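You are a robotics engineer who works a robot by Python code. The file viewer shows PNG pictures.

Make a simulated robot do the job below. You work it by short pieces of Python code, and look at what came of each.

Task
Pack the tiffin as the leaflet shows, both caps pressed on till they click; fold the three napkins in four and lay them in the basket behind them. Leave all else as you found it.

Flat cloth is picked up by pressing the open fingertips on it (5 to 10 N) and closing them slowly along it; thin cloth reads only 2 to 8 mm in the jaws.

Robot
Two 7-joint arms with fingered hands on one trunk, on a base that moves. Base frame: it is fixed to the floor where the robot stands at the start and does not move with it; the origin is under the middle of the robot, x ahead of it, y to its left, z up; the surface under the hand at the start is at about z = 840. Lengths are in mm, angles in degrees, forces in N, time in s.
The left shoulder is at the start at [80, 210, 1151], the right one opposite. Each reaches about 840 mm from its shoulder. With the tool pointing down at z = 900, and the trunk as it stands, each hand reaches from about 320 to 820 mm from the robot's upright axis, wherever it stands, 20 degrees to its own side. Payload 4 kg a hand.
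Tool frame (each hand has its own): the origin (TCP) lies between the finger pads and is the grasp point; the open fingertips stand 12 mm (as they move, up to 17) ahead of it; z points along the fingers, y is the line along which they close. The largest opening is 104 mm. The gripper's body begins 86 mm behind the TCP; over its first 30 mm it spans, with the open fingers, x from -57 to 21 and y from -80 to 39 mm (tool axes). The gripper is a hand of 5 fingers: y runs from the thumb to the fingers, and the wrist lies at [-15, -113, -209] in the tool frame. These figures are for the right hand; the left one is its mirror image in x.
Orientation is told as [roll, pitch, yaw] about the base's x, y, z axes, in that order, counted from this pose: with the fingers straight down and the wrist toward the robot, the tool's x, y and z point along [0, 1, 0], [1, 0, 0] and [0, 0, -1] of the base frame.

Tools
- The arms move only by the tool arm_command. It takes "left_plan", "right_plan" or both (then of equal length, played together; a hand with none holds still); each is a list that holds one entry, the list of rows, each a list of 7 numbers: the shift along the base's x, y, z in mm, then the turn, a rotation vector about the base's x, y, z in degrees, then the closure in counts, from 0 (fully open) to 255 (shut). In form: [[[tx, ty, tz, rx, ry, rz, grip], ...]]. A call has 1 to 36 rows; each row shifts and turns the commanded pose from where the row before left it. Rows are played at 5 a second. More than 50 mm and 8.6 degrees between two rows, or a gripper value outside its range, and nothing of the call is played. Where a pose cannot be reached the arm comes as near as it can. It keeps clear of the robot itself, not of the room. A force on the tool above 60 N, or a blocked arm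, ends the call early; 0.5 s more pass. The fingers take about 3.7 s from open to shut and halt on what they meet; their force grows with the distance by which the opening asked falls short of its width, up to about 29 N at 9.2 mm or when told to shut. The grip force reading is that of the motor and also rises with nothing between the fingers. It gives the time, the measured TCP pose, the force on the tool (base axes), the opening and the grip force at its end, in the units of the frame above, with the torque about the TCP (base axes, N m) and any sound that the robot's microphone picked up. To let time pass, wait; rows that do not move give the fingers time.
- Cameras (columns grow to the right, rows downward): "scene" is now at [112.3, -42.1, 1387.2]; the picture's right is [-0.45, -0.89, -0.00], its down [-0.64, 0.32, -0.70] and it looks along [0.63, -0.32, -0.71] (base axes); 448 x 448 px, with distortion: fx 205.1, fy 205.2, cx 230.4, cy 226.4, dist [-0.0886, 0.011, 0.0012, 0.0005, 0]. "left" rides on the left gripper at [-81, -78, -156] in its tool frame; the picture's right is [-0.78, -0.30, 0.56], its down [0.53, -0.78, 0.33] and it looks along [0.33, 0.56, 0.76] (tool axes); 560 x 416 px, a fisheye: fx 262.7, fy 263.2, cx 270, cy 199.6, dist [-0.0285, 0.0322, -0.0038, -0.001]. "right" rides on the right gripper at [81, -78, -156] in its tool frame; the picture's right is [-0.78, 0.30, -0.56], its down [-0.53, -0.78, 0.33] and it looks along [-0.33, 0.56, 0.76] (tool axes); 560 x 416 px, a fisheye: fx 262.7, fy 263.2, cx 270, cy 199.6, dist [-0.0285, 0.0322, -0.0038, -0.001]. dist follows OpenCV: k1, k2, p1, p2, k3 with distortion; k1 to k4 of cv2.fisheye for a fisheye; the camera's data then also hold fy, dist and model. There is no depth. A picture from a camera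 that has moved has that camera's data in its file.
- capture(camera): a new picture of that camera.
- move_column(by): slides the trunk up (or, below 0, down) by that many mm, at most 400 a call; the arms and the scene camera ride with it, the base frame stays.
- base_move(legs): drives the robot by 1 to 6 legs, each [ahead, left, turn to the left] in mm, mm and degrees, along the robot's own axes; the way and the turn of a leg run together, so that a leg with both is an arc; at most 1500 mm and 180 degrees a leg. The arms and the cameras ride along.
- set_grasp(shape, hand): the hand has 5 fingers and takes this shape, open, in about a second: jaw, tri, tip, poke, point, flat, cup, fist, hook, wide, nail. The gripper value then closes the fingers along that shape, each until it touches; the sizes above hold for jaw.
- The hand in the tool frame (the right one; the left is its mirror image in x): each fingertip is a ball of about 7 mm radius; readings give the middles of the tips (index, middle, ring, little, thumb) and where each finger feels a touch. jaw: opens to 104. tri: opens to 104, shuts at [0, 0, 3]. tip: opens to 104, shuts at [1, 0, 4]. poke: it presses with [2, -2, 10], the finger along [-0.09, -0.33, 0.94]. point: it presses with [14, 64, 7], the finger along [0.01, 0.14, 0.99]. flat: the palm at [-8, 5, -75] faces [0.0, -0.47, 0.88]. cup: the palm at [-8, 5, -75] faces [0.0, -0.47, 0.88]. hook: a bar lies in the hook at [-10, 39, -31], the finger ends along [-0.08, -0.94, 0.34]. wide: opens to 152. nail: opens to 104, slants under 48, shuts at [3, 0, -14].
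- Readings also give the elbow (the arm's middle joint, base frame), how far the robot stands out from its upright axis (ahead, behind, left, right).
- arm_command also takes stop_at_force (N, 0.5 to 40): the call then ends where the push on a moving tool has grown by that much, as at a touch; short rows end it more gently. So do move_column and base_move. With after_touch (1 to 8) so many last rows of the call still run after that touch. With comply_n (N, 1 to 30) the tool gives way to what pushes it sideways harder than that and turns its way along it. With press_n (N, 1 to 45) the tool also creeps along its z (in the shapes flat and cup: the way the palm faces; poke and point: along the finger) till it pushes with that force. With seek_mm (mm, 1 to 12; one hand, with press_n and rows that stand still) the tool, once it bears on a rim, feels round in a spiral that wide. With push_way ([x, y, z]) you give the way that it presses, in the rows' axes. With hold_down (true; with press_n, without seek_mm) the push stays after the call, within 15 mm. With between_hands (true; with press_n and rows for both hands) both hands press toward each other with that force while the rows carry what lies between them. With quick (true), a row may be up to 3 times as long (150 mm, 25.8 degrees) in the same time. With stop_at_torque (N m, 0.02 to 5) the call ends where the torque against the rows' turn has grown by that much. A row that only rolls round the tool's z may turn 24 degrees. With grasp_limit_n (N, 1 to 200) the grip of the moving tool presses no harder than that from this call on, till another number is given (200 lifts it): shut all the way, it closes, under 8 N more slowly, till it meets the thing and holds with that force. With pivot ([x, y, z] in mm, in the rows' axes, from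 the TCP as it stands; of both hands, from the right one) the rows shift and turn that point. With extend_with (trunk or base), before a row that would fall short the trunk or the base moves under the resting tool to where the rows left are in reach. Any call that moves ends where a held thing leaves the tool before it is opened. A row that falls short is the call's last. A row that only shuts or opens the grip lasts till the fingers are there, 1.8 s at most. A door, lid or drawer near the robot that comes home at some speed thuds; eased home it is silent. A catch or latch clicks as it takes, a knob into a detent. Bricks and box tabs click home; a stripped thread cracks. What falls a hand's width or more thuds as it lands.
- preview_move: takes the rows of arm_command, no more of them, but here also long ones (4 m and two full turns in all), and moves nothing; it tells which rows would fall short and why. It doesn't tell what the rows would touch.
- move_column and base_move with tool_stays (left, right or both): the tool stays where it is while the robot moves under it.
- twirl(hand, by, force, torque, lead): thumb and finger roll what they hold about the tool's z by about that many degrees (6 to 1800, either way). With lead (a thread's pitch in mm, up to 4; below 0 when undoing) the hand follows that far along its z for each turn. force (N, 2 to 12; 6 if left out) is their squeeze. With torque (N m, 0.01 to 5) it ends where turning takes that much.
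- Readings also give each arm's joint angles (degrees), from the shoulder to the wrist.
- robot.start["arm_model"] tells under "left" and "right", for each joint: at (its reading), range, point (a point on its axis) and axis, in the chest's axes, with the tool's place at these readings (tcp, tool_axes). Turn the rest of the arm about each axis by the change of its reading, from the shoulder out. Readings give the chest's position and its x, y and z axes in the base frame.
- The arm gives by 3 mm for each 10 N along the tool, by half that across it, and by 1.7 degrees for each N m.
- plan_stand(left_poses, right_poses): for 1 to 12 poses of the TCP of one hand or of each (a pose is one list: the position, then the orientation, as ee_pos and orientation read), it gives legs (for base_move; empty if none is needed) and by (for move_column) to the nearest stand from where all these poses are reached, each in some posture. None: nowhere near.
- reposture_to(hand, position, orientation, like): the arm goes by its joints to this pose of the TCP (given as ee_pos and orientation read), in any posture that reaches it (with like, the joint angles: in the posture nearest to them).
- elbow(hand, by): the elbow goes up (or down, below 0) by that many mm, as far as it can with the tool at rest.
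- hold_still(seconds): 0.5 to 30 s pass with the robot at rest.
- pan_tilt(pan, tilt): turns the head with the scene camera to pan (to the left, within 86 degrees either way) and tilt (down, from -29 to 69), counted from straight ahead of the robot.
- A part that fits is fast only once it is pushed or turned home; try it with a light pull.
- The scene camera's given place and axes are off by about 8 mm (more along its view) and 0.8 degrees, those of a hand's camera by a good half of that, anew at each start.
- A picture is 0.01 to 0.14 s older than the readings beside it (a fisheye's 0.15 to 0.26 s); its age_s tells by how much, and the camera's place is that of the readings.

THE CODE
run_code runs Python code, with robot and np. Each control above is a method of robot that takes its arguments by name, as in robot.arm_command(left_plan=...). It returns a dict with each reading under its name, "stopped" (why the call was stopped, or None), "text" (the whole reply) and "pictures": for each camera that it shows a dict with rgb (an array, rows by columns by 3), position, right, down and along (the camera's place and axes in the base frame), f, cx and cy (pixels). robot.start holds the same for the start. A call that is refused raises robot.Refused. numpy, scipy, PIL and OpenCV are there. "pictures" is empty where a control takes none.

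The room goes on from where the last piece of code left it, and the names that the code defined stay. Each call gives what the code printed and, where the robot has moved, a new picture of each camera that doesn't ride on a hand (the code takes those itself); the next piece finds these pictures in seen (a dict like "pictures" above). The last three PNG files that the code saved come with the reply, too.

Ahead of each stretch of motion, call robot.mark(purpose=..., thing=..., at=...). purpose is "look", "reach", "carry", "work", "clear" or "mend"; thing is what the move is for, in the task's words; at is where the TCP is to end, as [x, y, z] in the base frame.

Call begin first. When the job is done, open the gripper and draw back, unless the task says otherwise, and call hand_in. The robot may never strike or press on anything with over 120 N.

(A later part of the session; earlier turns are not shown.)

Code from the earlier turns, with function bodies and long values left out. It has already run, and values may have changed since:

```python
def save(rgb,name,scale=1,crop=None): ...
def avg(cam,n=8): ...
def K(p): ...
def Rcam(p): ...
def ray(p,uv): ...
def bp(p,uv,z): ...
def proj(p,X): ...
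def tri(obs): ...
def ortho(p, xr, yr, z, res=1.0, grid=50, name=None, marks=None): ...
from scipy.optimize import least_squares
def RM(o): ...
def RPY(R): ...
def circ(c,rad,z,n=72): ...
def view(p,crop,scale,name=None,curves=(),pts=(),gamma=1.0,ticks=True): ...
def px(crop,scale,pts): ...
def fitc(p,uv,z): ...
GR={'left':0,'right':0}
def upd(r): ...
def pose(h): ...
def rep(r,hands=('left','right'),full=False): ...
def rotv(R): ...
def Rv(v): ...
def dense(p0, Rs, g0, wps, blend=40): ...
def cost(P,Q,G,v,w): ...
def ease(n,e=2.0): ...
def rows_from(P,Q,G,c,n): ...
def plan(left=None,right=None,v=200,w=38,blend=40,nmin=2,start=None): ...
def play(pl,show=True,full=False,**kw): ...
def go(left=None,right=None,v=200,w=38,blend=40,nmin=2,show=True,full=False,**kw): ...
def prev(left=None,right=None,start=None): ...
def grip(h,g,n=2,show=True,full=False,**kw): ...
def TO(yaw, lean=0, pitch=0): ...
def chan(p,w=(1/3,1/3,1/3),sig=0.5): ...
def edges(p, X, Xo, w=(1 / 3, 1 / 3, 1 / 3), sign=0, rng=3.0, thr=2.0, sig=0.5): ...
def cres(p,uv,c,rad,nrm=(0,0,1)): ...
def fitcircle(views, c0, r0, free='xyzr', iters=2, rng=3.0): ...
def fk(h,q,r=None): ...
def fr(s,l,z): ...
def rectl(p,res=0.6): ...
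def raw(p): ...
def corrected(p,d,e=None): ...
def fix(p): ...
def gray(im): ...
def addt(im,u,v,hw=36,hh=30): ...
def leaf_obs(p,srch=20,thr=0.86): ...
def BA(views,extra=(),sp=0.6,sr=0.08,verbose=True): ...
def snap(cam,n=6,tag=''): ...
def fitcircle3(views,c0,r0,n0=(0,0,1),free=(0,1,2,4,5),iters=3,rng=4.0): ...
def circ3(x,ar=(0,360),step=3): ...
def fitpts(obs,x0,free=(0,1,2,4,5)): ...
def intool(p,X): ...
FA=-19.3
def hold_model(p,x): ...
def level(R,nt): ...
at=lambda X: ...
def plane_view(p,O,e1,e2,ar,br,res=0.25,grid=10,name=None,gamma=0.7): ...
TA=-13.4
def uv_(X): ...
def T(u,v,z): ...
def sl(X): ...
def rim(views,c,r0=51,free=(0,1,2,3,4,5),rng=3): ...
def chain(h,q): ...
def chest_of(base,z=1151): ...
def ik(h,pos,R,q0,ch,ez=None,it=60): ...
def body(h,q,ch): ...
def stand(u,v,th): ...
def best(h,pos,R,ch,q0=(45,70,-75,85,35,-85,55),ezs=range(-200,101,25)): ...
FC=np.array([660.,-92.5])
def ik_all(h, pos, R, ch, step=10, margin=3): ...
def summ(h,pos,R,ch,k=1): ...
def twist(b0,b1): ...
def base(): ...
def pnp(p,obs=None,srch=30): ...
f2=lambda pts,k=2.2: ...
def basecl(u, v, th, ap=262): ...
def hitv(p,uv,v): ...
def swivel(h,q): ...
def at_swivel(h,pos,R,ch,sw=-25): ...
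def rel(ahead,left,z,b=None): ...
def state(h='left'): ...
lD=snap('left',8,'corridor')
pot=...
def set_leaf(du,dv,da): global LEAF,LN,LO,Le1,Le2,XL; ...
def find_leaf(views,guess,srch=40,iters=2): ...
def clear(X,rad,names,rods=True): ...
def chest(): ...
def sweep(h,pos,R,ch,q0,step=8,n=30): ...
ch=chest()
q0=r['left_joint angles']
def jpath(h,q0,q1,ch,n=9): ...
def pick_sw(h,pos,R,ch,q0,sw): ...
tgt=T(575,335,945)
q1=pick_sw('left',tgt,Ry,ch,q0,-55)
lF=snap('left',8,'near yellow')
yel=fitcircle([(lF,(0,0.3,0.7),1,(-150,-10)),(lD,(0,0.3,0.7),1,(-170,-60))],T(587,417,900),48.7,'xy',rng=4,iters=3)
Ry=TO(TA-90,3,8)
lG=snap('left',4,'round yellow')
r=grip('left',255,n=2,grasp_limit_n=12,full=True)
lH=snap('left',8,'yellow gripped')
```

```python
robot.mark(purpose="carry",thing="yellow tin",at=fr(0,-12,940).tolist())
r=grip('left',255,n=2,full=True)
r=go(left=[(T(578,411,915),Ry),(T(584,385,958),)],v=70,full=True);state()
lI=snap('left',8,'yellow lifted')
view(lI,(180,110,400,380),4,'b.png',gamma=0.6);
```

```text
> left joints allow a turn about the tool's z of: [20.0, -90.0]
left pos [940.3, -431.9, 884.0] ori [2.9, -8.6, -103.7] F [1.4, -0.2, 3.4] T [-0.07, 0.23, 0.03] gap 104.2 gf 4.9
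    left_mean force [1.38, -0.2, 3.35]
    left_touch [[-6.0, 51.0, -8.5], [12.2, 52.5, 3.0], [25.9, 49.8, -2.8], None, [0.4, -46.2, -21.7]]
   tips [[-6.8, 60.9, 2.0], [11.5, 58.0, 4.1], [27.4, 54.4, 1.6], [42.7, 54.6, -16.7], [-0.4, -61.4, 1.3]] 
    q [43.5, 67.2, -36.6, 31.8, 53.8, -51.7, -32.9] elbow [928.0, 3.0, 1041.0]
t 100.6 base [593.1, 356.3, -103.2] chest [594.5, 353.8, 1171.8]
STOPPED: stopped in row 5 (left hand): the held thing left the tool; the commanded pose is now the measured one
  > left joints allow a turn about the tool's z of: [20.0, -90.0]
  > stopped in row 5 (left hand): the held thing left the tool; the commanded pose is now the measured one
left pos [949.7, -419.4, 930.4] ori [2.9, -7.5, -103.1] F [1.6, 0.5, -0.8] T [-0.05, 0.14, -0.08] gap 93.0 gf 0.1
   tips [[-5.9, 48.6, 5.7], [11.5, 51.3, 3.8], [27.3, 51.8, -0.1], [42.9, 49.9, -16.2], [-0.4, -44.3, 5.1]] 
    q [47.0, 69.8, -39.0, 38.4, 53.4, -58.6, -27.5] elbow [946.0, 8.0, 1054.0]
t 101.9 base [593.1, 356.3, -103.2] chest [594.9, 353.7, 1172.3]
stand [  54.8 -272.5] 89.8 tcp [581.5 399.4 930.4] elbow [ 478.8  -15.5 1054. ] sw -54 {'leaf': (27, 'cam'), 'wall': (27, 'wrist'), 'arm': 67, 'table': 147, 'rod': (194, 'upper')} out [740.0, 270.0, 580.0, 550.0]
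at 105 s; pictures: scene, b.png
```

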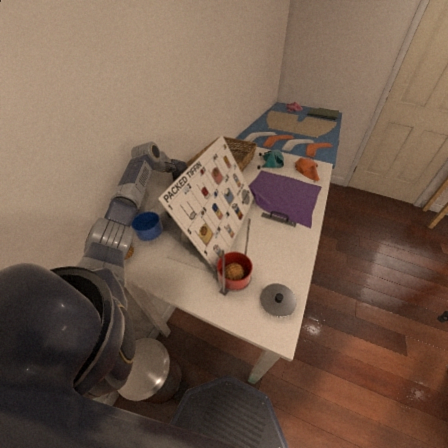

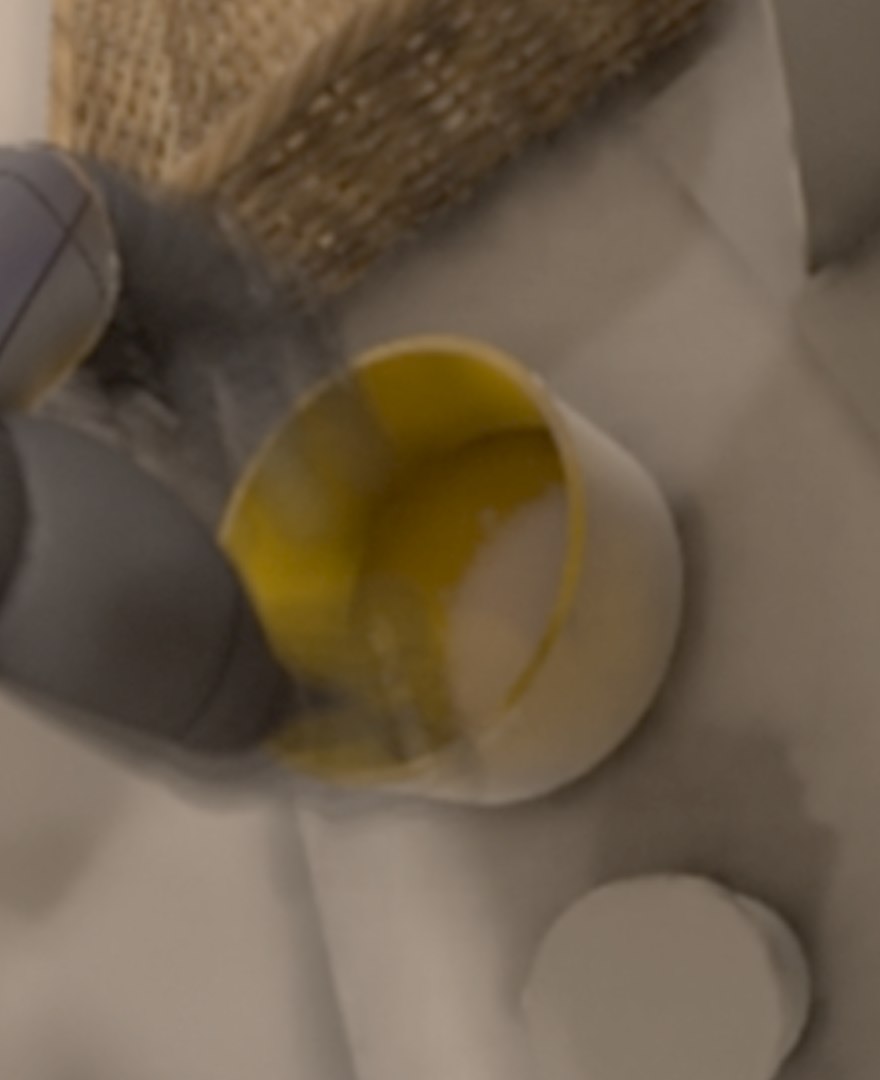

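```python
robot.mark(purpose="mend",thing="yellow tin",at=T(576,413,889).tolist())
Ry=TO(TA-90,3,2)
prev(left=[(T(578,410,928),Ry),(T(576,413,889),)])
GR['left']=54
r=go(left=[(T(578,410,928),Ry,54)],v=40,nmin=6,show=False)
r=grip('left',54,n=1,full=True);state()
lJ=snap('left',8,'yellow again')
yel=fitpts([(lJ,px((180,110),4,[(0,0)]))],[*T(587,412,900),51.6,0,0],(3,)) if False else yel
view(lJ,(180,110,400,380),4,'b.png',curves=[circ(T(586.5,412,0),51.6,900)],gamma=0.6);
```

```text
every row is in reach
left fingertips at the last pose, as now bent (base frame): [[934.0, -439.0, 885.0], [951.0, -441.0, 886.0], [966.0, -446.0, 890.0], [981.0, -447.0, 903.0], [945.0, -418.0, 885.0]]
  > left joints allow a turn about the tool's z of: [10.0, -80.0]
left pos [943.8, -429.2, 927.7] ori [3.2, -2.0, -103.3] F [1.0, -0.3, 0.8] T [0.05, 0.12, 0.07] gap 119.8 gf 0.0
    left_mean force [0.96, -0.26, 0.79]
   tips [[-6.6, 65.4, -2.2], [11.3, 66.6, -0.3], [27.0, 65.8, -5.5], [42.9, 64.1, -23.8], [0.2, -66.9, -3.7]] 
    q [41.3, 75.9, -39.4, 26.5, 53.4, -60.1, -29.1] elbow [928.0, -17.0, 1084.0]
t 106.7 base [593.1, 356.3, -103.2] chest [594.8, 353.3, 1172.3]
stand [  54.8 -272.5] 89.8 tcp [578.  410.3 927.7] elbow [ 467.1   13.  1084. ] sw -52 {'leaf': (17, 'cam'), 'wall': (32, 'wrist'), 'arm': 42, 'table': 176, 'rod': (177, 'elbow')} out [770.0, 270.0, 580.0, 550.0]
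at 107 s; pictures: scene, b.png
```

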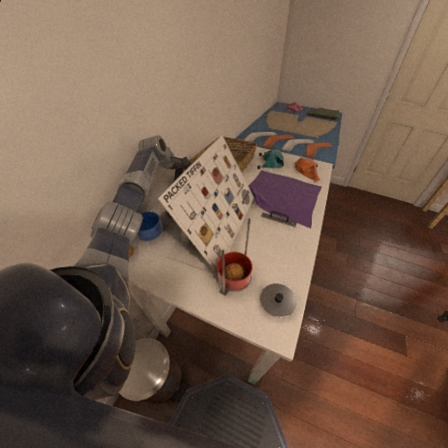

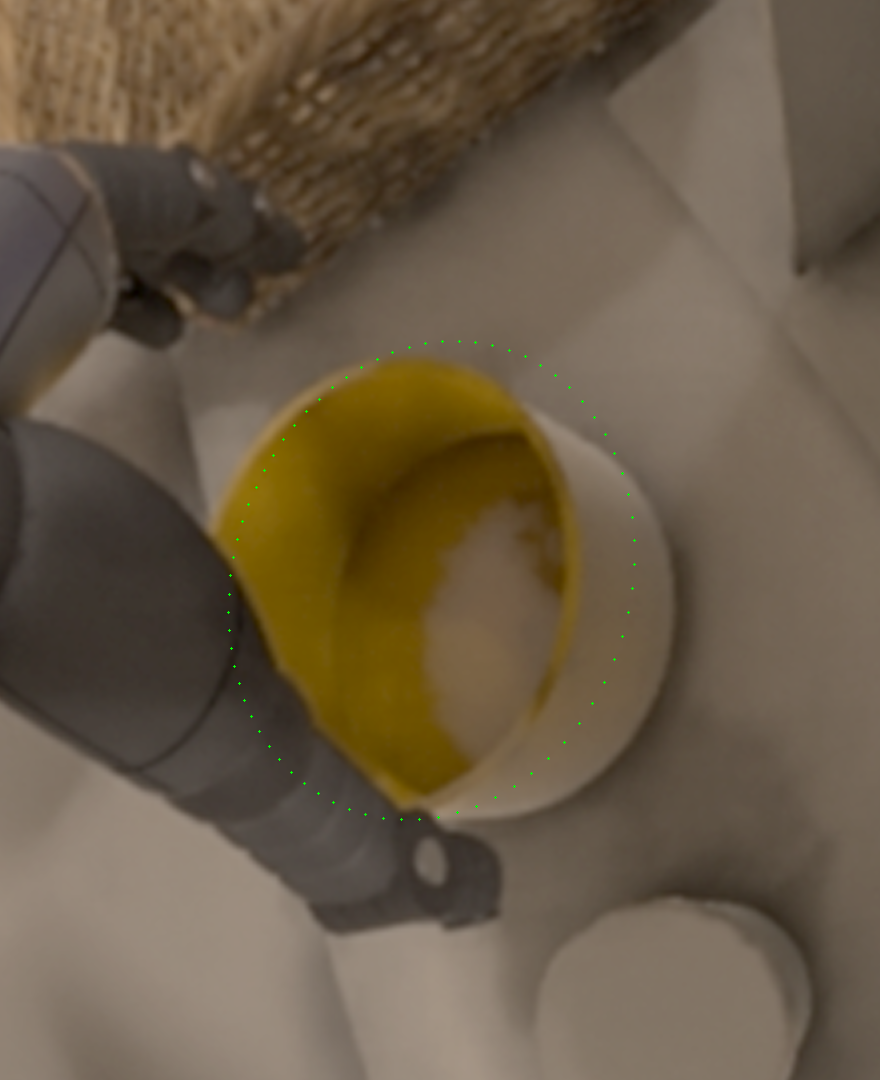

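```python
uv=px((180,110),4,[(213,530),(262,428),(330,377),(420,355),(500,385),(560,455),(581,550),(565,660),(520,745),(450,800)])
yel=fitpts([(lJ,uv)],[*T(597,415,900),51.6,0,0],(0,1,3));print(uv_(yel[:3]))
yel2=fitpts([(lJ,uv)],[*T(597,415,900),51.3,0,0],(0,1,2));print(uv_(yel2[:3]))
uv=px((180,110),4,[(128,452),(190,345),(260,292),(345,265),(430,300),(480,380),(497,470),(480,580),(430,690),(385,735)])
y0=fitpts([(lG,uv)],[*T(587,412,900),51.3,0,0],(0,1,3));print(uv_(y0[:3]),intool(lG,y0[:3]))
view(lJ,(180,110,400,380),4,'b.png',curves=[circ3(yel)],gamma=0.6);
```

```text
pts circle [961.08, -438.33, 900.0, 51.75] tilt [0.0, 0.0] rms 0.58
[596.9 415.2 900. ]
pts circle [960.33, -437.32, 901.57, 51.3] tilt [0.0, 0.0] rms 0.57
[596.  414.4 901.6]
pts circle [948.09, -433.12, 900.0, 49.77] tilt [0.0, 0.0] rms 1.09
[583.1 413.1 900. ] [  8.4   2.9 -18.2]
at 107 s; pictures: b.png
```

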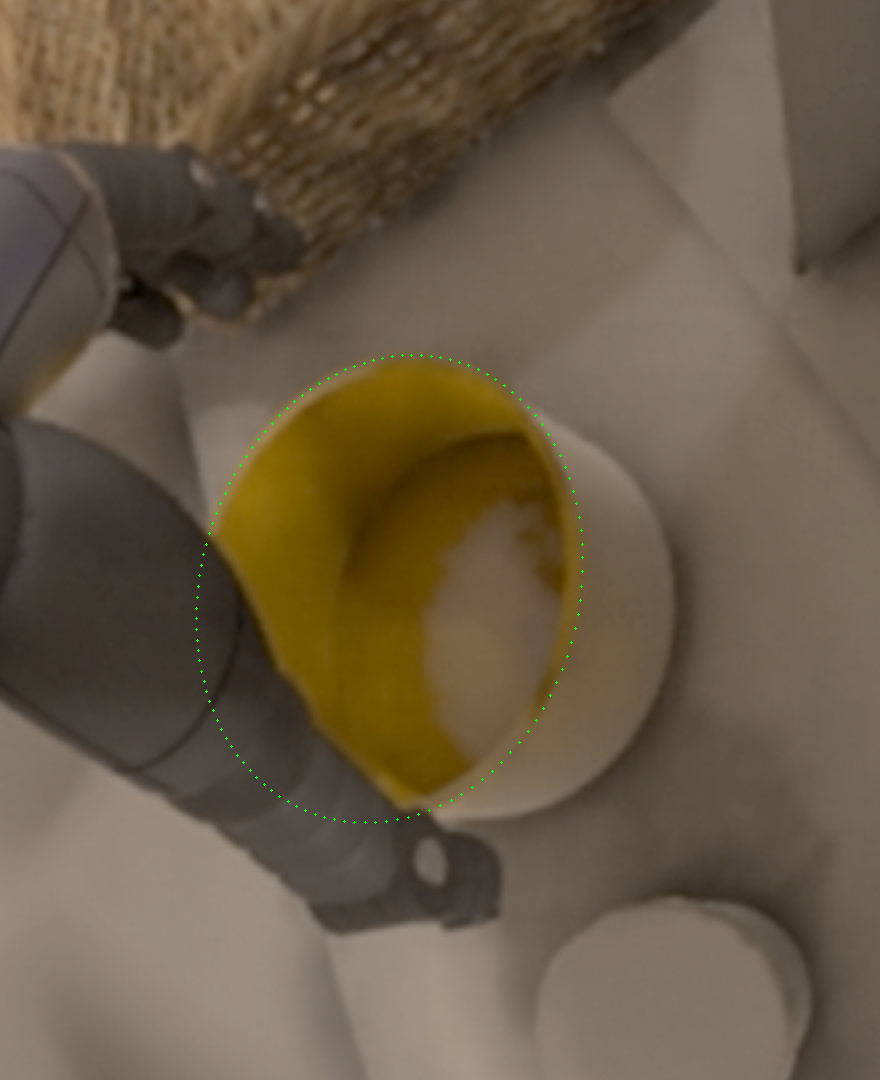

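```python
Ry=TO(TA-90,5,1)
prev(left=[(T(589.5,415,915),Ry),(T(589.5,415,889),)])
r=go(left=[(T(589.5,415,916),Ry),(T(589.5,415,888.5),)],v=50,blend=5,full=True);state()
r=grip('left',255,n=2,grasp_limit_n=14,full=True)
lK=snap('left',6,'yellow gripped 2')
view(lK,(180,110,400,380),4,'b.png',curves=[circ3(yel)],gamma=0.6);
```

```text
every row is in reach
left fingertips at the last pose, as now bent (base frame): [[933.0, -499.0, 892.0], [949.0, -504.0, 891.0], [964.0, -508.0, 898.0], [979.0, -508.0, 918.0], [969.0, -371.0, 891.0]]
  > left joints allow a turn about the tool's z of: [0.0, -70.0]
left pos [953.6, -436.4, 888.9] ori [4.7, -1.0, -103.3] F [1.0, -0.6, 0.1] T [0.09, 0.12, 0.13] gap 119.8 gf 0.0
   tips [[-6.6, 65.4, -2.2], [11.3, 66.6, -0.3], [27.0, 65.8, -5.5], [42.9, 64.1, -23.8], [0.2, -66.9, -3.7]] 
    q [37.9, 76.4, -38.3, 16.0, 53.9, -54.0, -35.3] elbow [913.0, -26.0, 1087.0]
t 108.4 base [593.1, 356.3, -103.2] chest [594.8, 353.3, 1172.3]
stand [  54.8 -272.5] 89.8 tcp [589.2 415.1 888.9] elbow [ 454.6   25.2 1087. ] sw -53 {'leaf': (34, 'fore'), 'wall': (27, 'wrist'), 'arm': 34, 'table': 179, 'rod': (162, 'elbow')} out [770.0, 270.0, 580.0, 550.0]
  > left joints allow a turn about the tool's z of: [0.0, -70.0]
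left pos [953.2, -436.1, 890.7] ori [4.8, -0.8, -103.3] F [1.0, -0.6, 3.9] T [0.25, 0.03, -0.12] gap 98.1 gf 14.3
    left_mean force [0.98, -0.47, 1.92]
    left_touch [[-5.8, 45.6, -5.1], [11.3, 48.9, 4.0], [26.3, 45.2, 0.5], None, [-0.3, -53.3, -8.0]]
   tips [[-6.0, 51.9, 3.9], [10.6, 52.9, 3.7], [26.6, 50.1, -0.4], [43.6, 45.6, -13.6], [0.2, -61.0, 0.3]] 
    q [37.8, 76.7, -38.3, 15.7, 53.8, -54.2, -35.3] elbow [913.0, -27.0, 1088.0]
t 110.4 base [593.1, 356.4, -103.2] chest [594.4, 353.9, 1172.3]
at 110 s; pictures: scene, b.png
```

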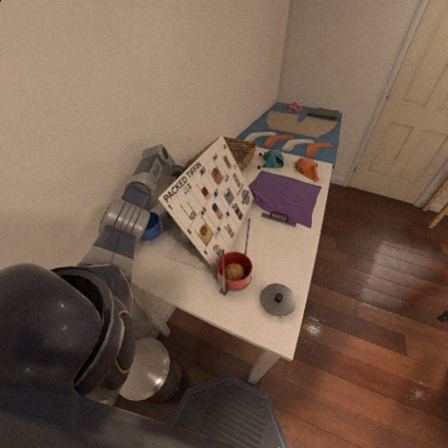

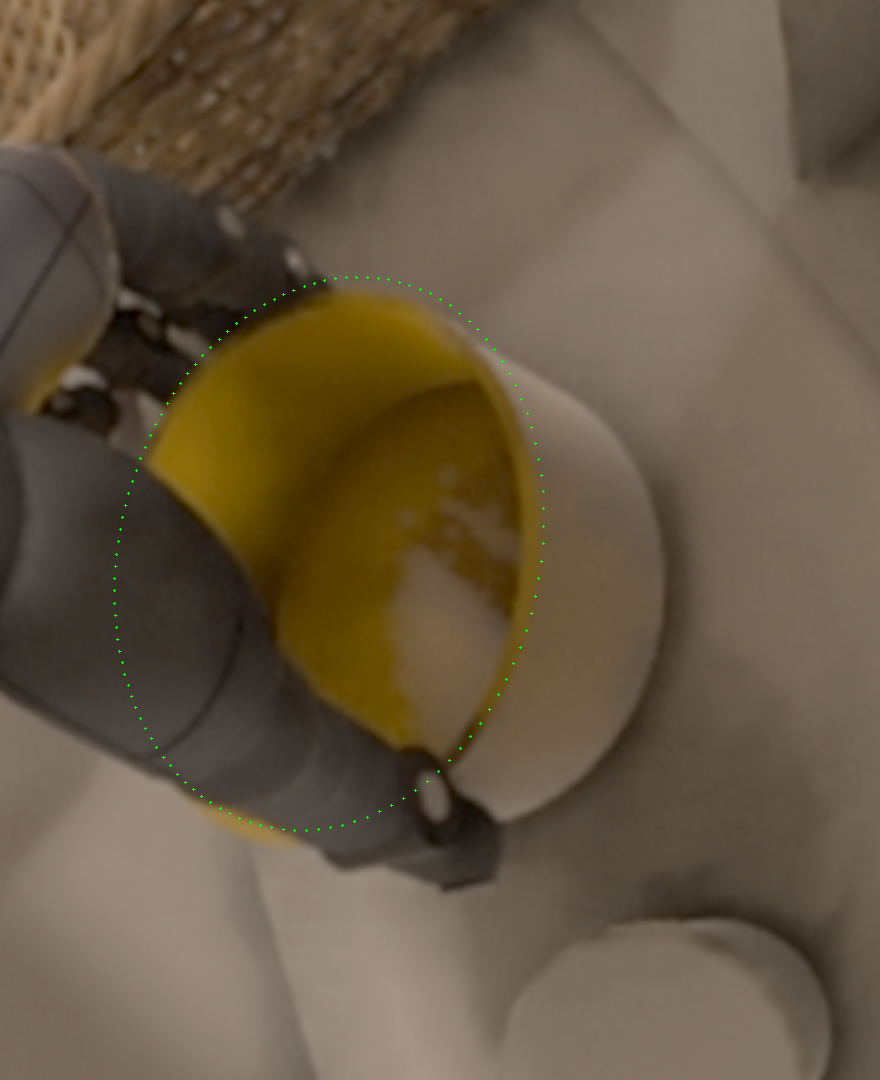

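```python
robot.mark(purpose="carry",thing="yellow tin",at=fr(0,5,945).tolist())
r=go(left=[(T(590,408,930),Ry),(T(591,385,963),),(T(591,290,965),)],v=80,blend=15,full=True);state()
lL=snap('left',6,'yellow lifted')
view(lL,(180,110,400,380),4,'b.png',gamma=0.6);
for st in ((-200,-200,35),(-260,-120,25)):
  for zt in (1172,1260):
    ch=chest_of(stand(*st),zt);print(st,zt,basecl(*st))
    for X in (fr(-110,5,985),fr(0,5,945),fr(0,5,1010)): print('  ',at_swivel('left',X,TO(FA,5,1),ch,-30))
```

```text
> left joints allow a turn about the tool's z of: [60.0, -140.0]
left pos [985.2, -315.4, 962.9] ori [4.9, -1.3, -103.7] F [0.7, -0.5, -1.2] T [0.01, 0.07, 0.06] gap 95.8 gf 14.1
    left_touch [[-6.9, 47.4, -1.6], [11.2, 48.7, 3.2], [26.1, 45.6, -0.1], None, [0.8, -53.2, -6.4]]
   tips [[-6.0, 51.9, 3.9], [11.0, 54.2, 4.4], [27.0, 51.4, 0.1], [43.6, 45.6, -13.6], [0.2, -61.0, 0.3]] 
    q [61.8, 64.2, -40.7, 64.8, 50.2, -78.1, -21.9] elbow [988.0, 66.0, 1028.0]
t 113.3 base [593.1, 356.3, -103.2] chest [595.2, 353.7, 1172.2]
stand [  54.8 -272.5] 89.8 tcp [591.9 290.  962.9] elbow [ 506.2  -81.6 1028. ] sw -54 {'leaf': (38, 'cam'), 'wall': (22, 'wrist'), 'arm': 101, 'table': 134, 'rod': (228, 'upper')} out [640.0, 270.0, 590.0, 550.0]
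(-200, -200, 35) 1172 (40, 259, 305)
   (1, [-16.0, 93.0, -89.0, 75.0, 60.0, -113.0, 112.0], {'leaf': (131, 'fing'), 'wall': (435, 'elbow'), 'arm': 257, 'table': 286, 'rod': (35, 'fing')}, [192.0, -107.0, 1186.0])
   (-29, [-10.0, 72.0, -66.0, 67.0, 24.0, -110.0, 86.0], {'leaf': (18, 'fing'), 'wall': (376, 'fing'), 'arm': 209, 'table': 200, 'rod': (4, 'palm')}, [201.0, -140.0, 1073.0])
   (-19, [-9.0, 84.0, -71.0, 67.0, 37.0, -113.0, 87.0], {'leaf': (51, 'fing'), 'wall': (376, 'fing'), 'arm': 231, 'table': 250, 'rod': (38, 'palm')}, [215.0, -134.0, 1137.0])
(-200, -200, 35) 1260 (40, 259, 305)
   (-15, [-17.0, 74.0, -83.0, 74.0, 40.0, -112.0, 109.0], {'leaf': (131, 'fing'), 'wall': (438, 'elbow'), 'arm': 273, 'table': 281, 'rod': (35, 'fing')}, [182.0, -114.0, 1176.0])
   (-31, [-10.0, 63.0, -70.0, 64.0, 19.0, -102.0, 89.0], {'leaf': (18, 'fing'), 'wall': (376, 'fing'), 'arm': 223, 'table': 248, 'rod': (4, 'palm')}, [188.0, -153.0, 1118.0])
   (-30, [-10.0, 70.0, -67.0, 67.0, 23.0, -108.0, 87.0], {'leaf': (51, 'fing'), 'wall': (376, 'fing'), 'arm': 241, 'table': 269, 'rod': (37, 'palm')}, [199.0, -144.0, 1149.0])
(-260, -120, 25) 1172 (46, 309, 355)
   (-6, [-9.0, 88.0, -84.0, 86.0, 52.0, -113.0, 103.0], {'leaf': (131, 'fing'), 'wall': (463, 'elbow'), 'arm': 283, 'table': 269, 'rod': (35, 'fing')}, [162.0, -126.0, 1161.0])
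   (-28, [-5.0, 72.0, -68.0, 72.0, 26.0, -105.0, 78.0], {'leaf': (18, 'fing'), 'wall': (376, 'fing'), 'arm': 224, 'table': 203, 'rod': (4, 'palm')}, [156.0, -151.0, 1071.0])
   (-27, [-7.0, 79.0, -65.0, 72.0, 30.0, -111.0, 75.0], {'leaf': (51, 'fing'), 'wall': (376, 'fing'), 'arm': 246, 'table': 228, 'rod': (37, 'palm')}, [162.0, -140.0, 1108.0])
(-260, -120, 25) 1260 (46, 309, 355)
   (-26, [-10.0, 66.0, -77.0, 84.0, 27.0, -113.0, 96.0], {'leaf': (131, 'fing'), 'wall': (479, 'elbow'), 'arm': 299, 'table': 252, 'rod': (35, 'fing')}, [136.0, -137.0, 1134.0])
   (-30, [-5.0, 62.0, -72.0, 69.0, 19.0, -96.0, 82.0], {'leaf': (18, 'fing'), 'wall': (376, 'fing'), 'arm': 234, 'table': 249, 'rod': (4, 'palm')}, [140.0, -162.0, 1116.0])
   (-29, [-5.0, 69.0, -69.0, 72.0, 24.0, -103.0, 79.0], {'leaf': (51, 'fing'), 'wall': (376, 'fing'), 'arm': 257, 'table': 270, 'rod': (37, 'palm')}, [152.0, -154.0, 1147.0])
at 113 s; pictures: scene, b.png
```

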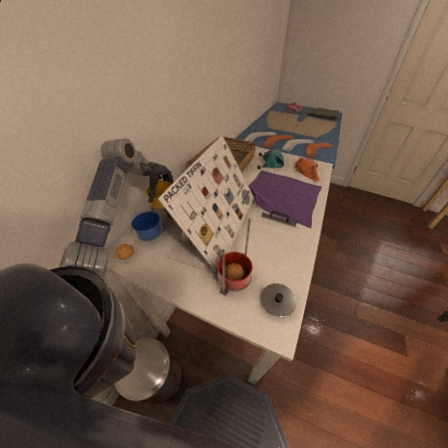

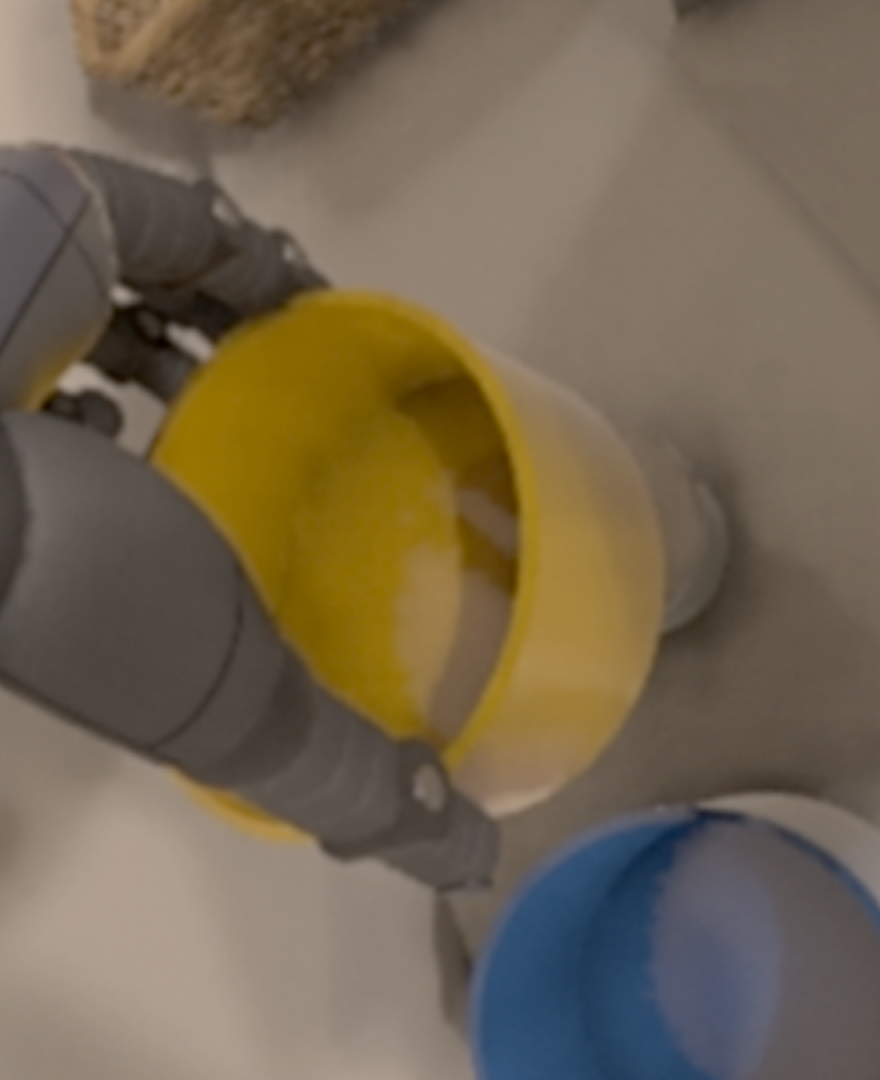

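```python
r=go(left=[(T(590,260,970),Ry),(T(582,140,972),)],v=130,full=True);state()
assert not r['stopped']
r=upd(robot.move_column(by=88))
PS=(-270,-130,25)
b1=np.array(stand(45,-400,88));l1=twist(base(),b1);l2=twist(b1,stand(*PS));print(l1,l2)
r=upd(robot.base_move(legs=[l1.tolist(),l2.tolist()]));rep(r,['left'],True);state()
sG=snap('scene',4);rG=snap('right',6,'place stand')
view(rG,(0,0,560,416),2.2,'c.png',gamma=0.8);
```

```text
> left joints allow a turn about the tool's z of: [130.0, -80.0]
left pos [1009.5, -166.5, 971.9] ori [5.0, -1.2, -103.3] F [0.9, -0.9, -1.7] T [0.05, 0.15, 0.08] gap 98.0 gf 14.1
    left_touch [[-6.3, 47.0, -4.3], [11.3, 48.3, 3.7], [25.9, 45.9, 0.0], None, [1.5, -52.6, -7.0]]
   tips [[-6.0, 51.9, 3.9], [11.0, 54.2, 4.4], [26.5, 51.3, 0.5], [43.6, 45.6, -13.6], [0.2, -61.0, 0.3]] 
    q [83.8, 51.6, -40.5, 94.8, 53.9, -93.3, -22.8] elbow [999.0, 168.0, 975.0]
t 115.3 base [593.1, 356.3, -103.2] chest [595.2, 354.2, 1172.6]
stand [  54.8 -272.5] 89.8 tcp [581.  139.5 971.9] elbow [ 493.3 -183.4  975. ] sw -60 {'leaf': (64, 'cam'), 'wall': (34, 'wrist'), 'arm': 151, 'table': 153, 'rod': (238, 'cam')} out [490.0, 270.0, 580.0, 550.0]
[-127.6   -7.4    1.8] [  54.  -433.2   63. ]
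  > cut short: leg 2
left pos [896.3, 448.7, 1060.2] ori [5.1, -1.0, -38.2] F [1.0, 1.5, -1.7] T [-0.24, 0.2, -0.09] gap 96.0 gf 13.4
    left_touch [[-6.0, 47.2, -3.3], [10.7, 49.7, 4.2], [25.9, 44.6, -0.2], None, [0.7, -53.8, -7.3]]
   tips [[-6.0, 51.9, 3.9], [10.6, 52.8, 4.2], [27.3, 49.9, 0.0], [43.6, 45.6, -13.6], [-1.1, -62.0, 1.2]] 
    q [84.0, 52.3, -41.2, 94.6, 54.3, -93.1, -22.5] elbow [589.0, 582.0, 1064.0]
t 121.6 base [246.5, 291.6, -37.9] chest [249.1, 291.0, 1259.6]
stand [-267.3 -129.3] 24.5 tcp [ 328.4 -432.7 1060.2] elbow [  -1.5 -491.1 1064. ] sw -59 {'leaf': (507, 'fing'), 'wall': (266, 'fing'), 'arm': 599, 'table': 458, 'rod': (469, 'cam')} out [490.0, 270.0, 580.0, 550.0]
at 122 s; pictures: scene, c.png
```

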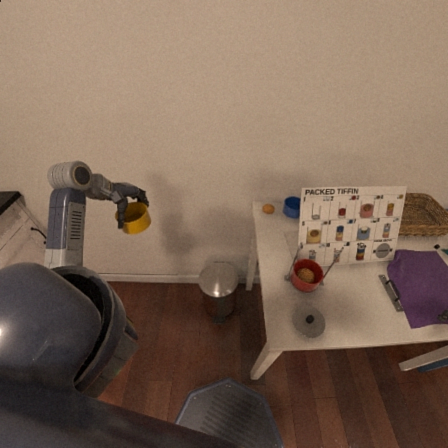

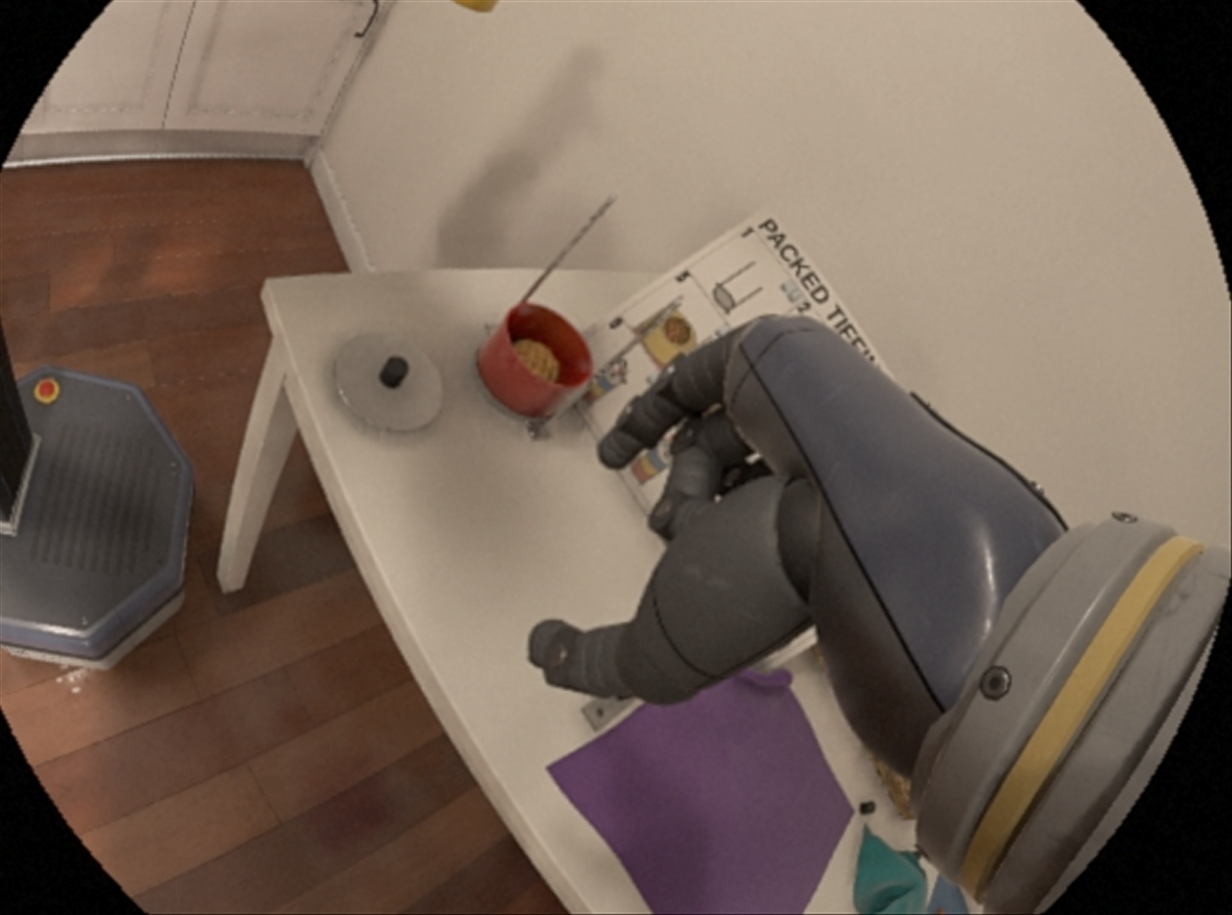

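```python
Ry=TO(FA,5,1)
wp=[(T(110,-110,1010),Ry),(fr(-125,-7,975),),(fr(-80,-7,972),)]
prev(left=wp)
r=go(left=wp,v=170,full=True);state()
lM=snap('left',8,'yellow before frame');rM=snap('right',8,'yellow before frame')
view(lM,(130,30,450,350),3.5,'a.png',gamma=0.7,curves=[circ(FC,51.5,905.5)]+[np.linspace(fr(0,l,850),fr(0,l,1045),30) for l in (-60.4,60.4)])
view(rM,(130,60,330,260),5.5,'b.png',gamma=0.7,curves=[circ(FC,51.5,905.5)]+[np.linspace(fr(0,l,850),fr(0,l,1045),30) for l in (-60.4,60.4)]);
```

```text
every row is in reach
left fingertips at the last pose, as now bent (base frame): [[630.0, -95.0, 968.0], [636.0, -79.0, 970.0], [638.0, -64.0, 975.0], [639.0, -48.0, 990.0], [524.0, -52.0, 970.0]]
  > left joints allow a turn about the tool's z of: [180.0, -80.0]
left pos [583.0, -71.9, 971.4] ori [5.0, -1.0, -19.4] F [-0.6, 0.6, -1.1] T [-0.13, -0.04, 0.02] gap 95.3 gf 13.6
    left_touch [[-6.6, 46.3, -2.0], [11.1, 48.8, 3.9], [25.6, 44.9, 0.9], None, [0.3, -53.3, -6.7]]
   tips [[-5.6, 50.5, 3.6], [10.6, 52.8, 4.2], [27.3, 49.9, 0.0], [43.6, 45.6, -13.6], [-1.1, -62.0, 1.2]] 
    q [-10.6, 87.4, -102.8, 75.8, 55.2, -92.5, 107.1] elbow [653.0, 196.0, 1248.0]
t 127.4 base [246.5, 291.5, -37.9] chest [248.5, 288.5, 1257.6]
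stand [-267.3 -129.2] 24.5 tcp [144.2 146.4 971.4] elbow [ 150.2 -130.5 1248. ] sw 9 {'leaf': (102, 'fing'), 'wall': (457, 'fing'), 'arm': 306, 'table': 296, 'rod': (16, 'fing')} out [560.0, 270.0, 280.0, 550.0]
at 127 s; pictures: scene, a.png, b.png
```

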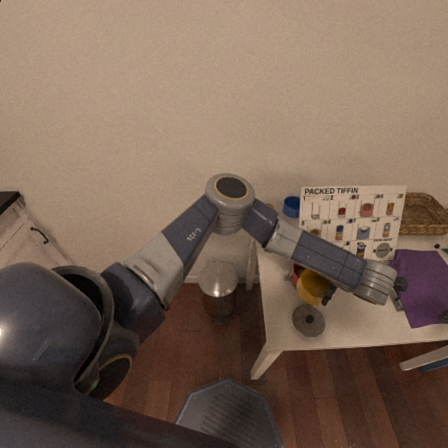

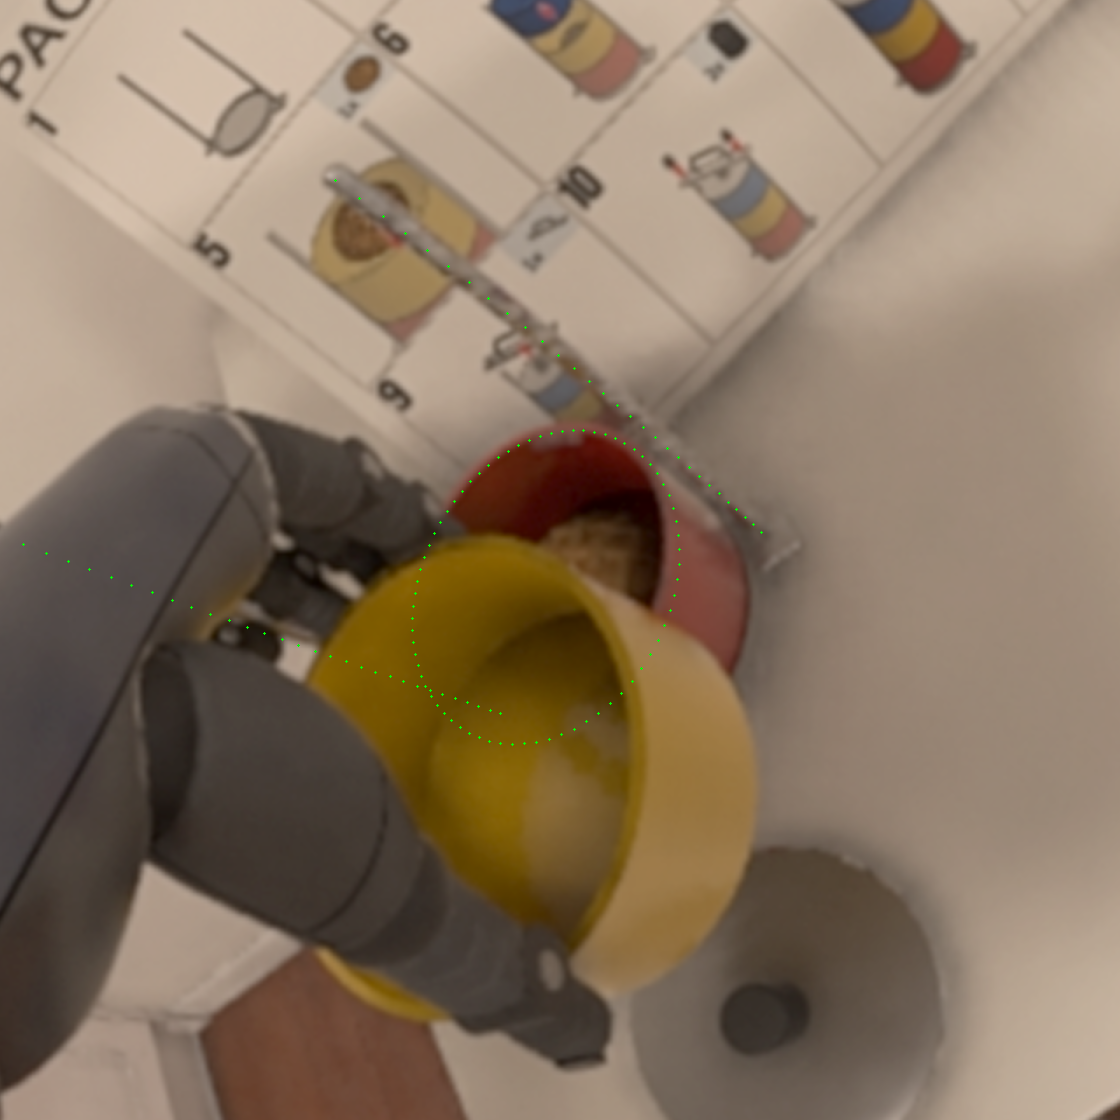

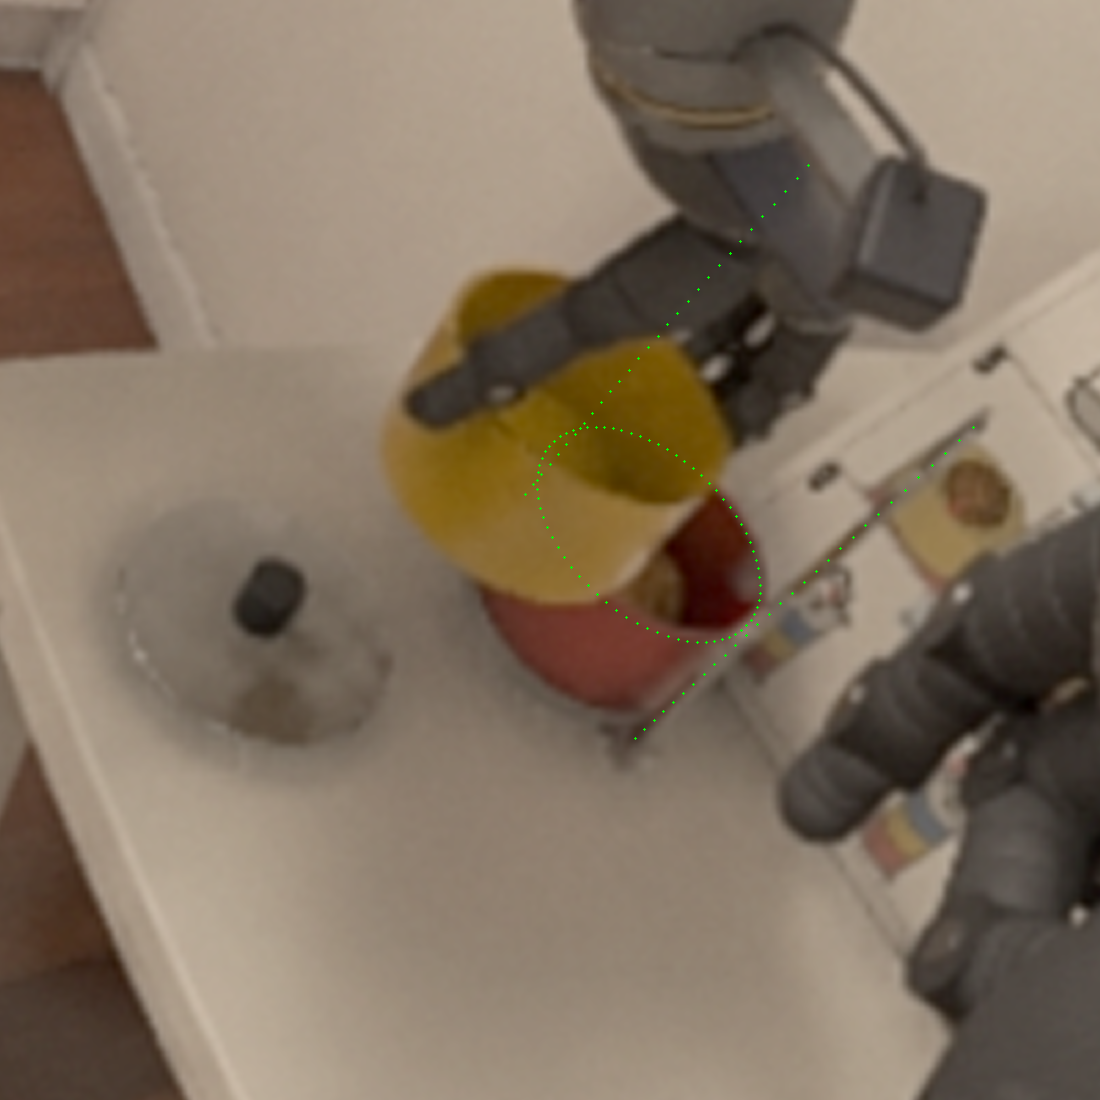

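```python
cM=(130,30)
uy=px(cM,3.5,[(305,682),(340,615),(490,535),(545,549),(600,600),(635,680),(646,770),(632,860),(600,925),(315,955),(360,997),(430,1021)])
uyr=px((130,60),5.5,[(453,310),(470,280),(520,265),(565,275),(690,360),(722,410),(730,460),(705,500),(660,510),(600,495),(540,462)])
yh=fitpts([(lM,uy),(rM,uyr)],[*fr(-80,0,978),51.5,0,0],(0,1,2,3,4,5));print(sl(yh[:2]),intool(lM,yh[:3]))
yh1=fitpts([(lM,uy)],[*fr(-80,0,978),51.5,0,0]);print(sl(yh1[:2]),intool(lM,yh1[:3]))
uk=px((180,110),4,[(150,462),(185,385),(345,290),(410,300),(480,360),(525,450),(541,560),(525,660),(480,745),(190,800),(240,830),(290,843)])
k=fitpts([(lK,uk)],[*T(596,412,900),51.5,0,0]);print('on table',intool(lK,k[:3]))
ur=px(cM,3.5,[(445,510),(480,462),(530,432),(580,423),(630,440),(660,485),(672,540),(665,595)])
view(rG,(205,125,285,205),12,'a.png',gamma=0.7)
view(lM,(240,135,380,235),8,'b.png',gamma=0.7,curves=[circ3(yh)]);
```

```text
pts circle [583.89, -64.13, 981.62, 51.78] tilt [-0.15, 1.1] rms 0.54
[-81.2   1.6] [ 8.5 -1.6 -9.5]
pts circle [583.38, -64.32, 981.92, 51.5] tilt [0.02, 1.65] rms 0.48
[-81.6   1.3] [ 8.2 -2.  -9.9]
pts circle [962.69, -434.96, 900.38, 51.5] tilt [2.84, 0.61] rms 0.62
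on table [ 9.8 -3.2 -8.9]
at 127 s; pictures: a.png, b.png
```

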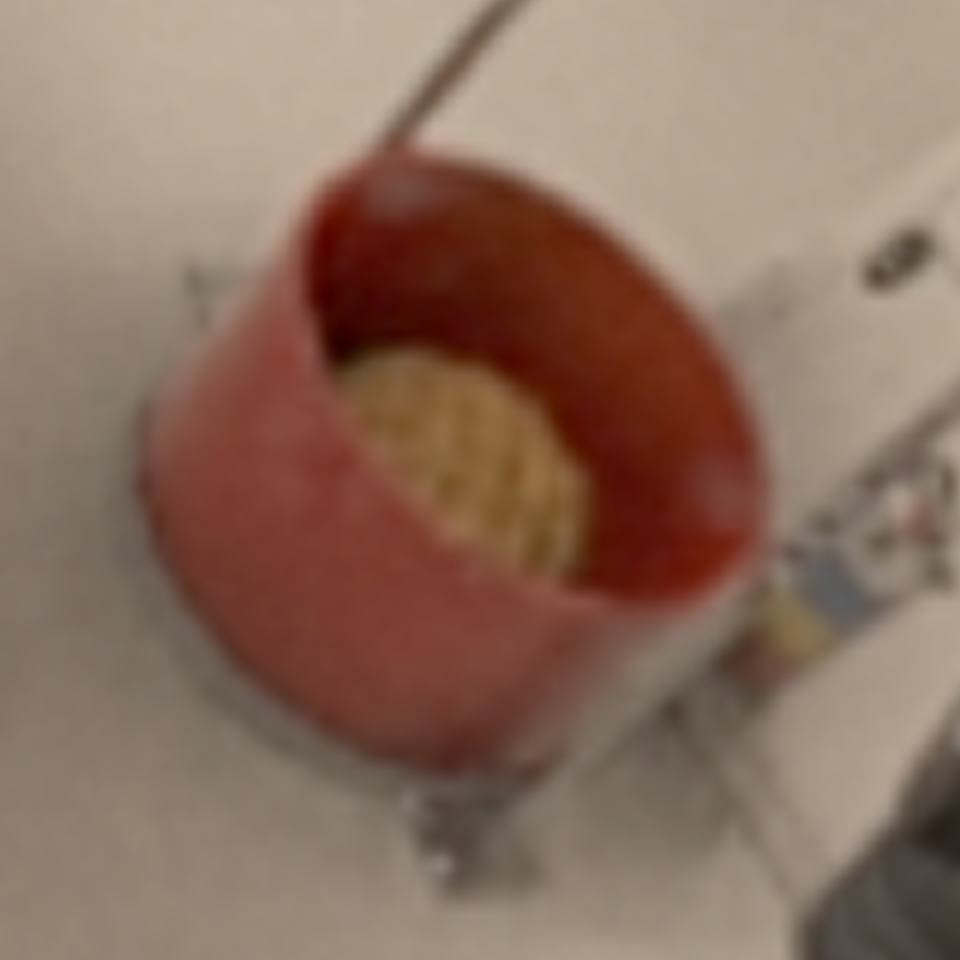

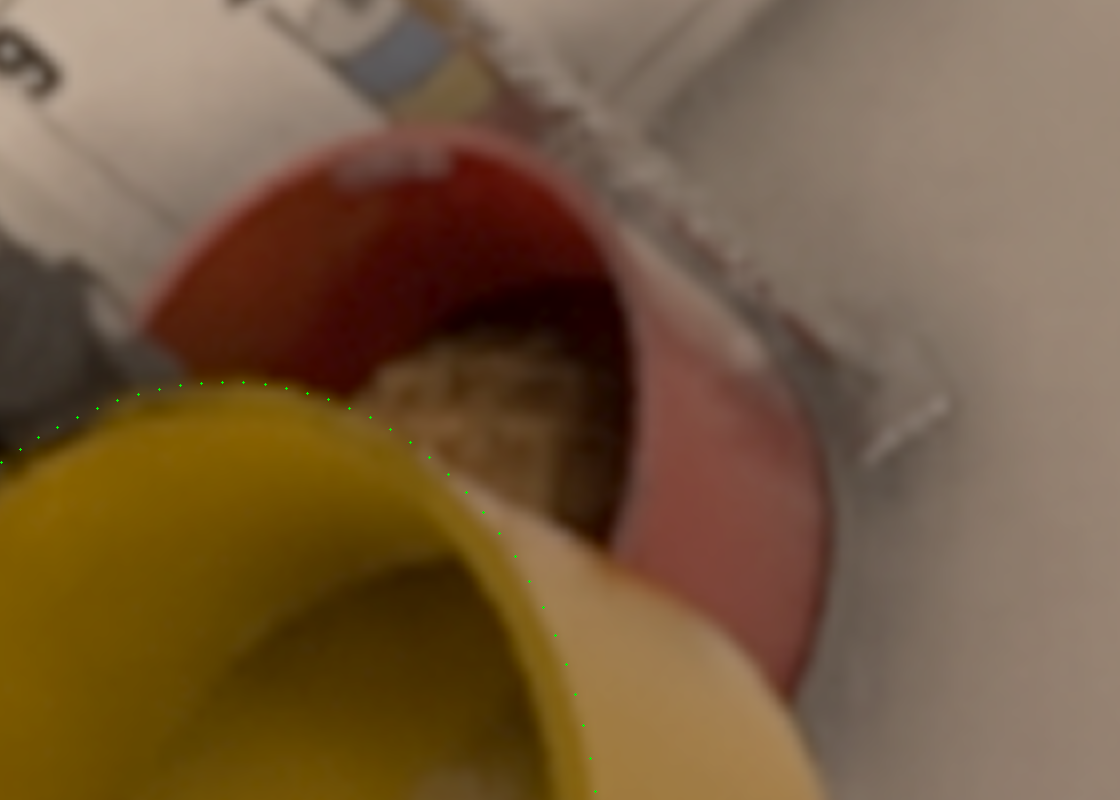

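```python
o1=px((240,135),8,[(135,315),(200,232),(290,162),(380,128),(450,124),(530,148),(590,200)])
i1=px((240,135),8,[(590,235),(620,295),(636,380),(633,460),(615,545)])
o2=px((205,125),12,[(330,180),(420,145),(520,160),(620,215),(710,315),(765,440),(770,520)])
i2=px((205,125),12,[(305,260),(325,350),(370,445),(440,525),(540,585),(640,603),(710,590)])
def fit2(obs,x0,free=(0,1,2),wall=3.0):
    x=np.array(x0,float);fi=list(free)
    def f(v):
        y=x.copy();y[fi]=v
        return np.concatenate([cres(p,uv,y[:3],y[3]-(wall if inner else 0),(y[4],y[5],1)) for p,uv,inner in obs])
    s=least_squares(f,x[fi],x_scale=[1 if i<4 else 0.02 for i in fi]);x[fi]=s.x
    print('rim',np.round(x[:4],2).tolist(),'sl',sl(x[:2]),'tilt',np.round(np.degrees(x[4:]),2).tolist(),'rms',round(float(np.sqrt((s.fun**2).mean())),2))
    return x
x0=[*FC,905.5,51.5,0,0]
rr=fit2([(lM,o1,0),(lM,i1,1),(rG,o2,0),(rG,i2,1)],x0)
fit2([(lM,o1,0),(lM,i1,1)],x0,(0,1));fit2([(rG,o2,0),(rG,i2,1)],x0,(0,1));fit2([(lM,o1,0),(lM,i1,1)],x0,(0,1,2))
a=tri([(lM,px(cM,3.5,(332,176))),(rM,px((130,60),5.5,(984,415)))]);print('rod R',sl(a[0][:2]),a)
print('rod L',sl(bp(rG,f2((611,200)),1045)[:2]))
```

```text
rim [658.93, -93.48, 910.51, 51.5] sl [-0.7 -1.3] tilt [0.0, 0.0] rms 1.19
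rim [663.65, -93.72, 905.5, 51.5] sl [3.9 0.1] tilt [0.0, 0.0] rms 0.36
rim [665.69, -92.06, 905.5, 51.5] sl [5.2 2.3] tilt [0.0, 0.0] rms 1.9
rim [664.67, -93.81, 904.44, 51.5] sl [4.8 0.3] tilt [0.0, 0.0] rms 0.34
rod R [ -4.9 -61.9] (array([ 634.9, -149.3, 1050.5]), [array([-2.6, -1.9]), array([-1. ,  0.8])])
rod L [ 0.7 59.2]
at 127 s; pictures: none, as the robot has not moved
```

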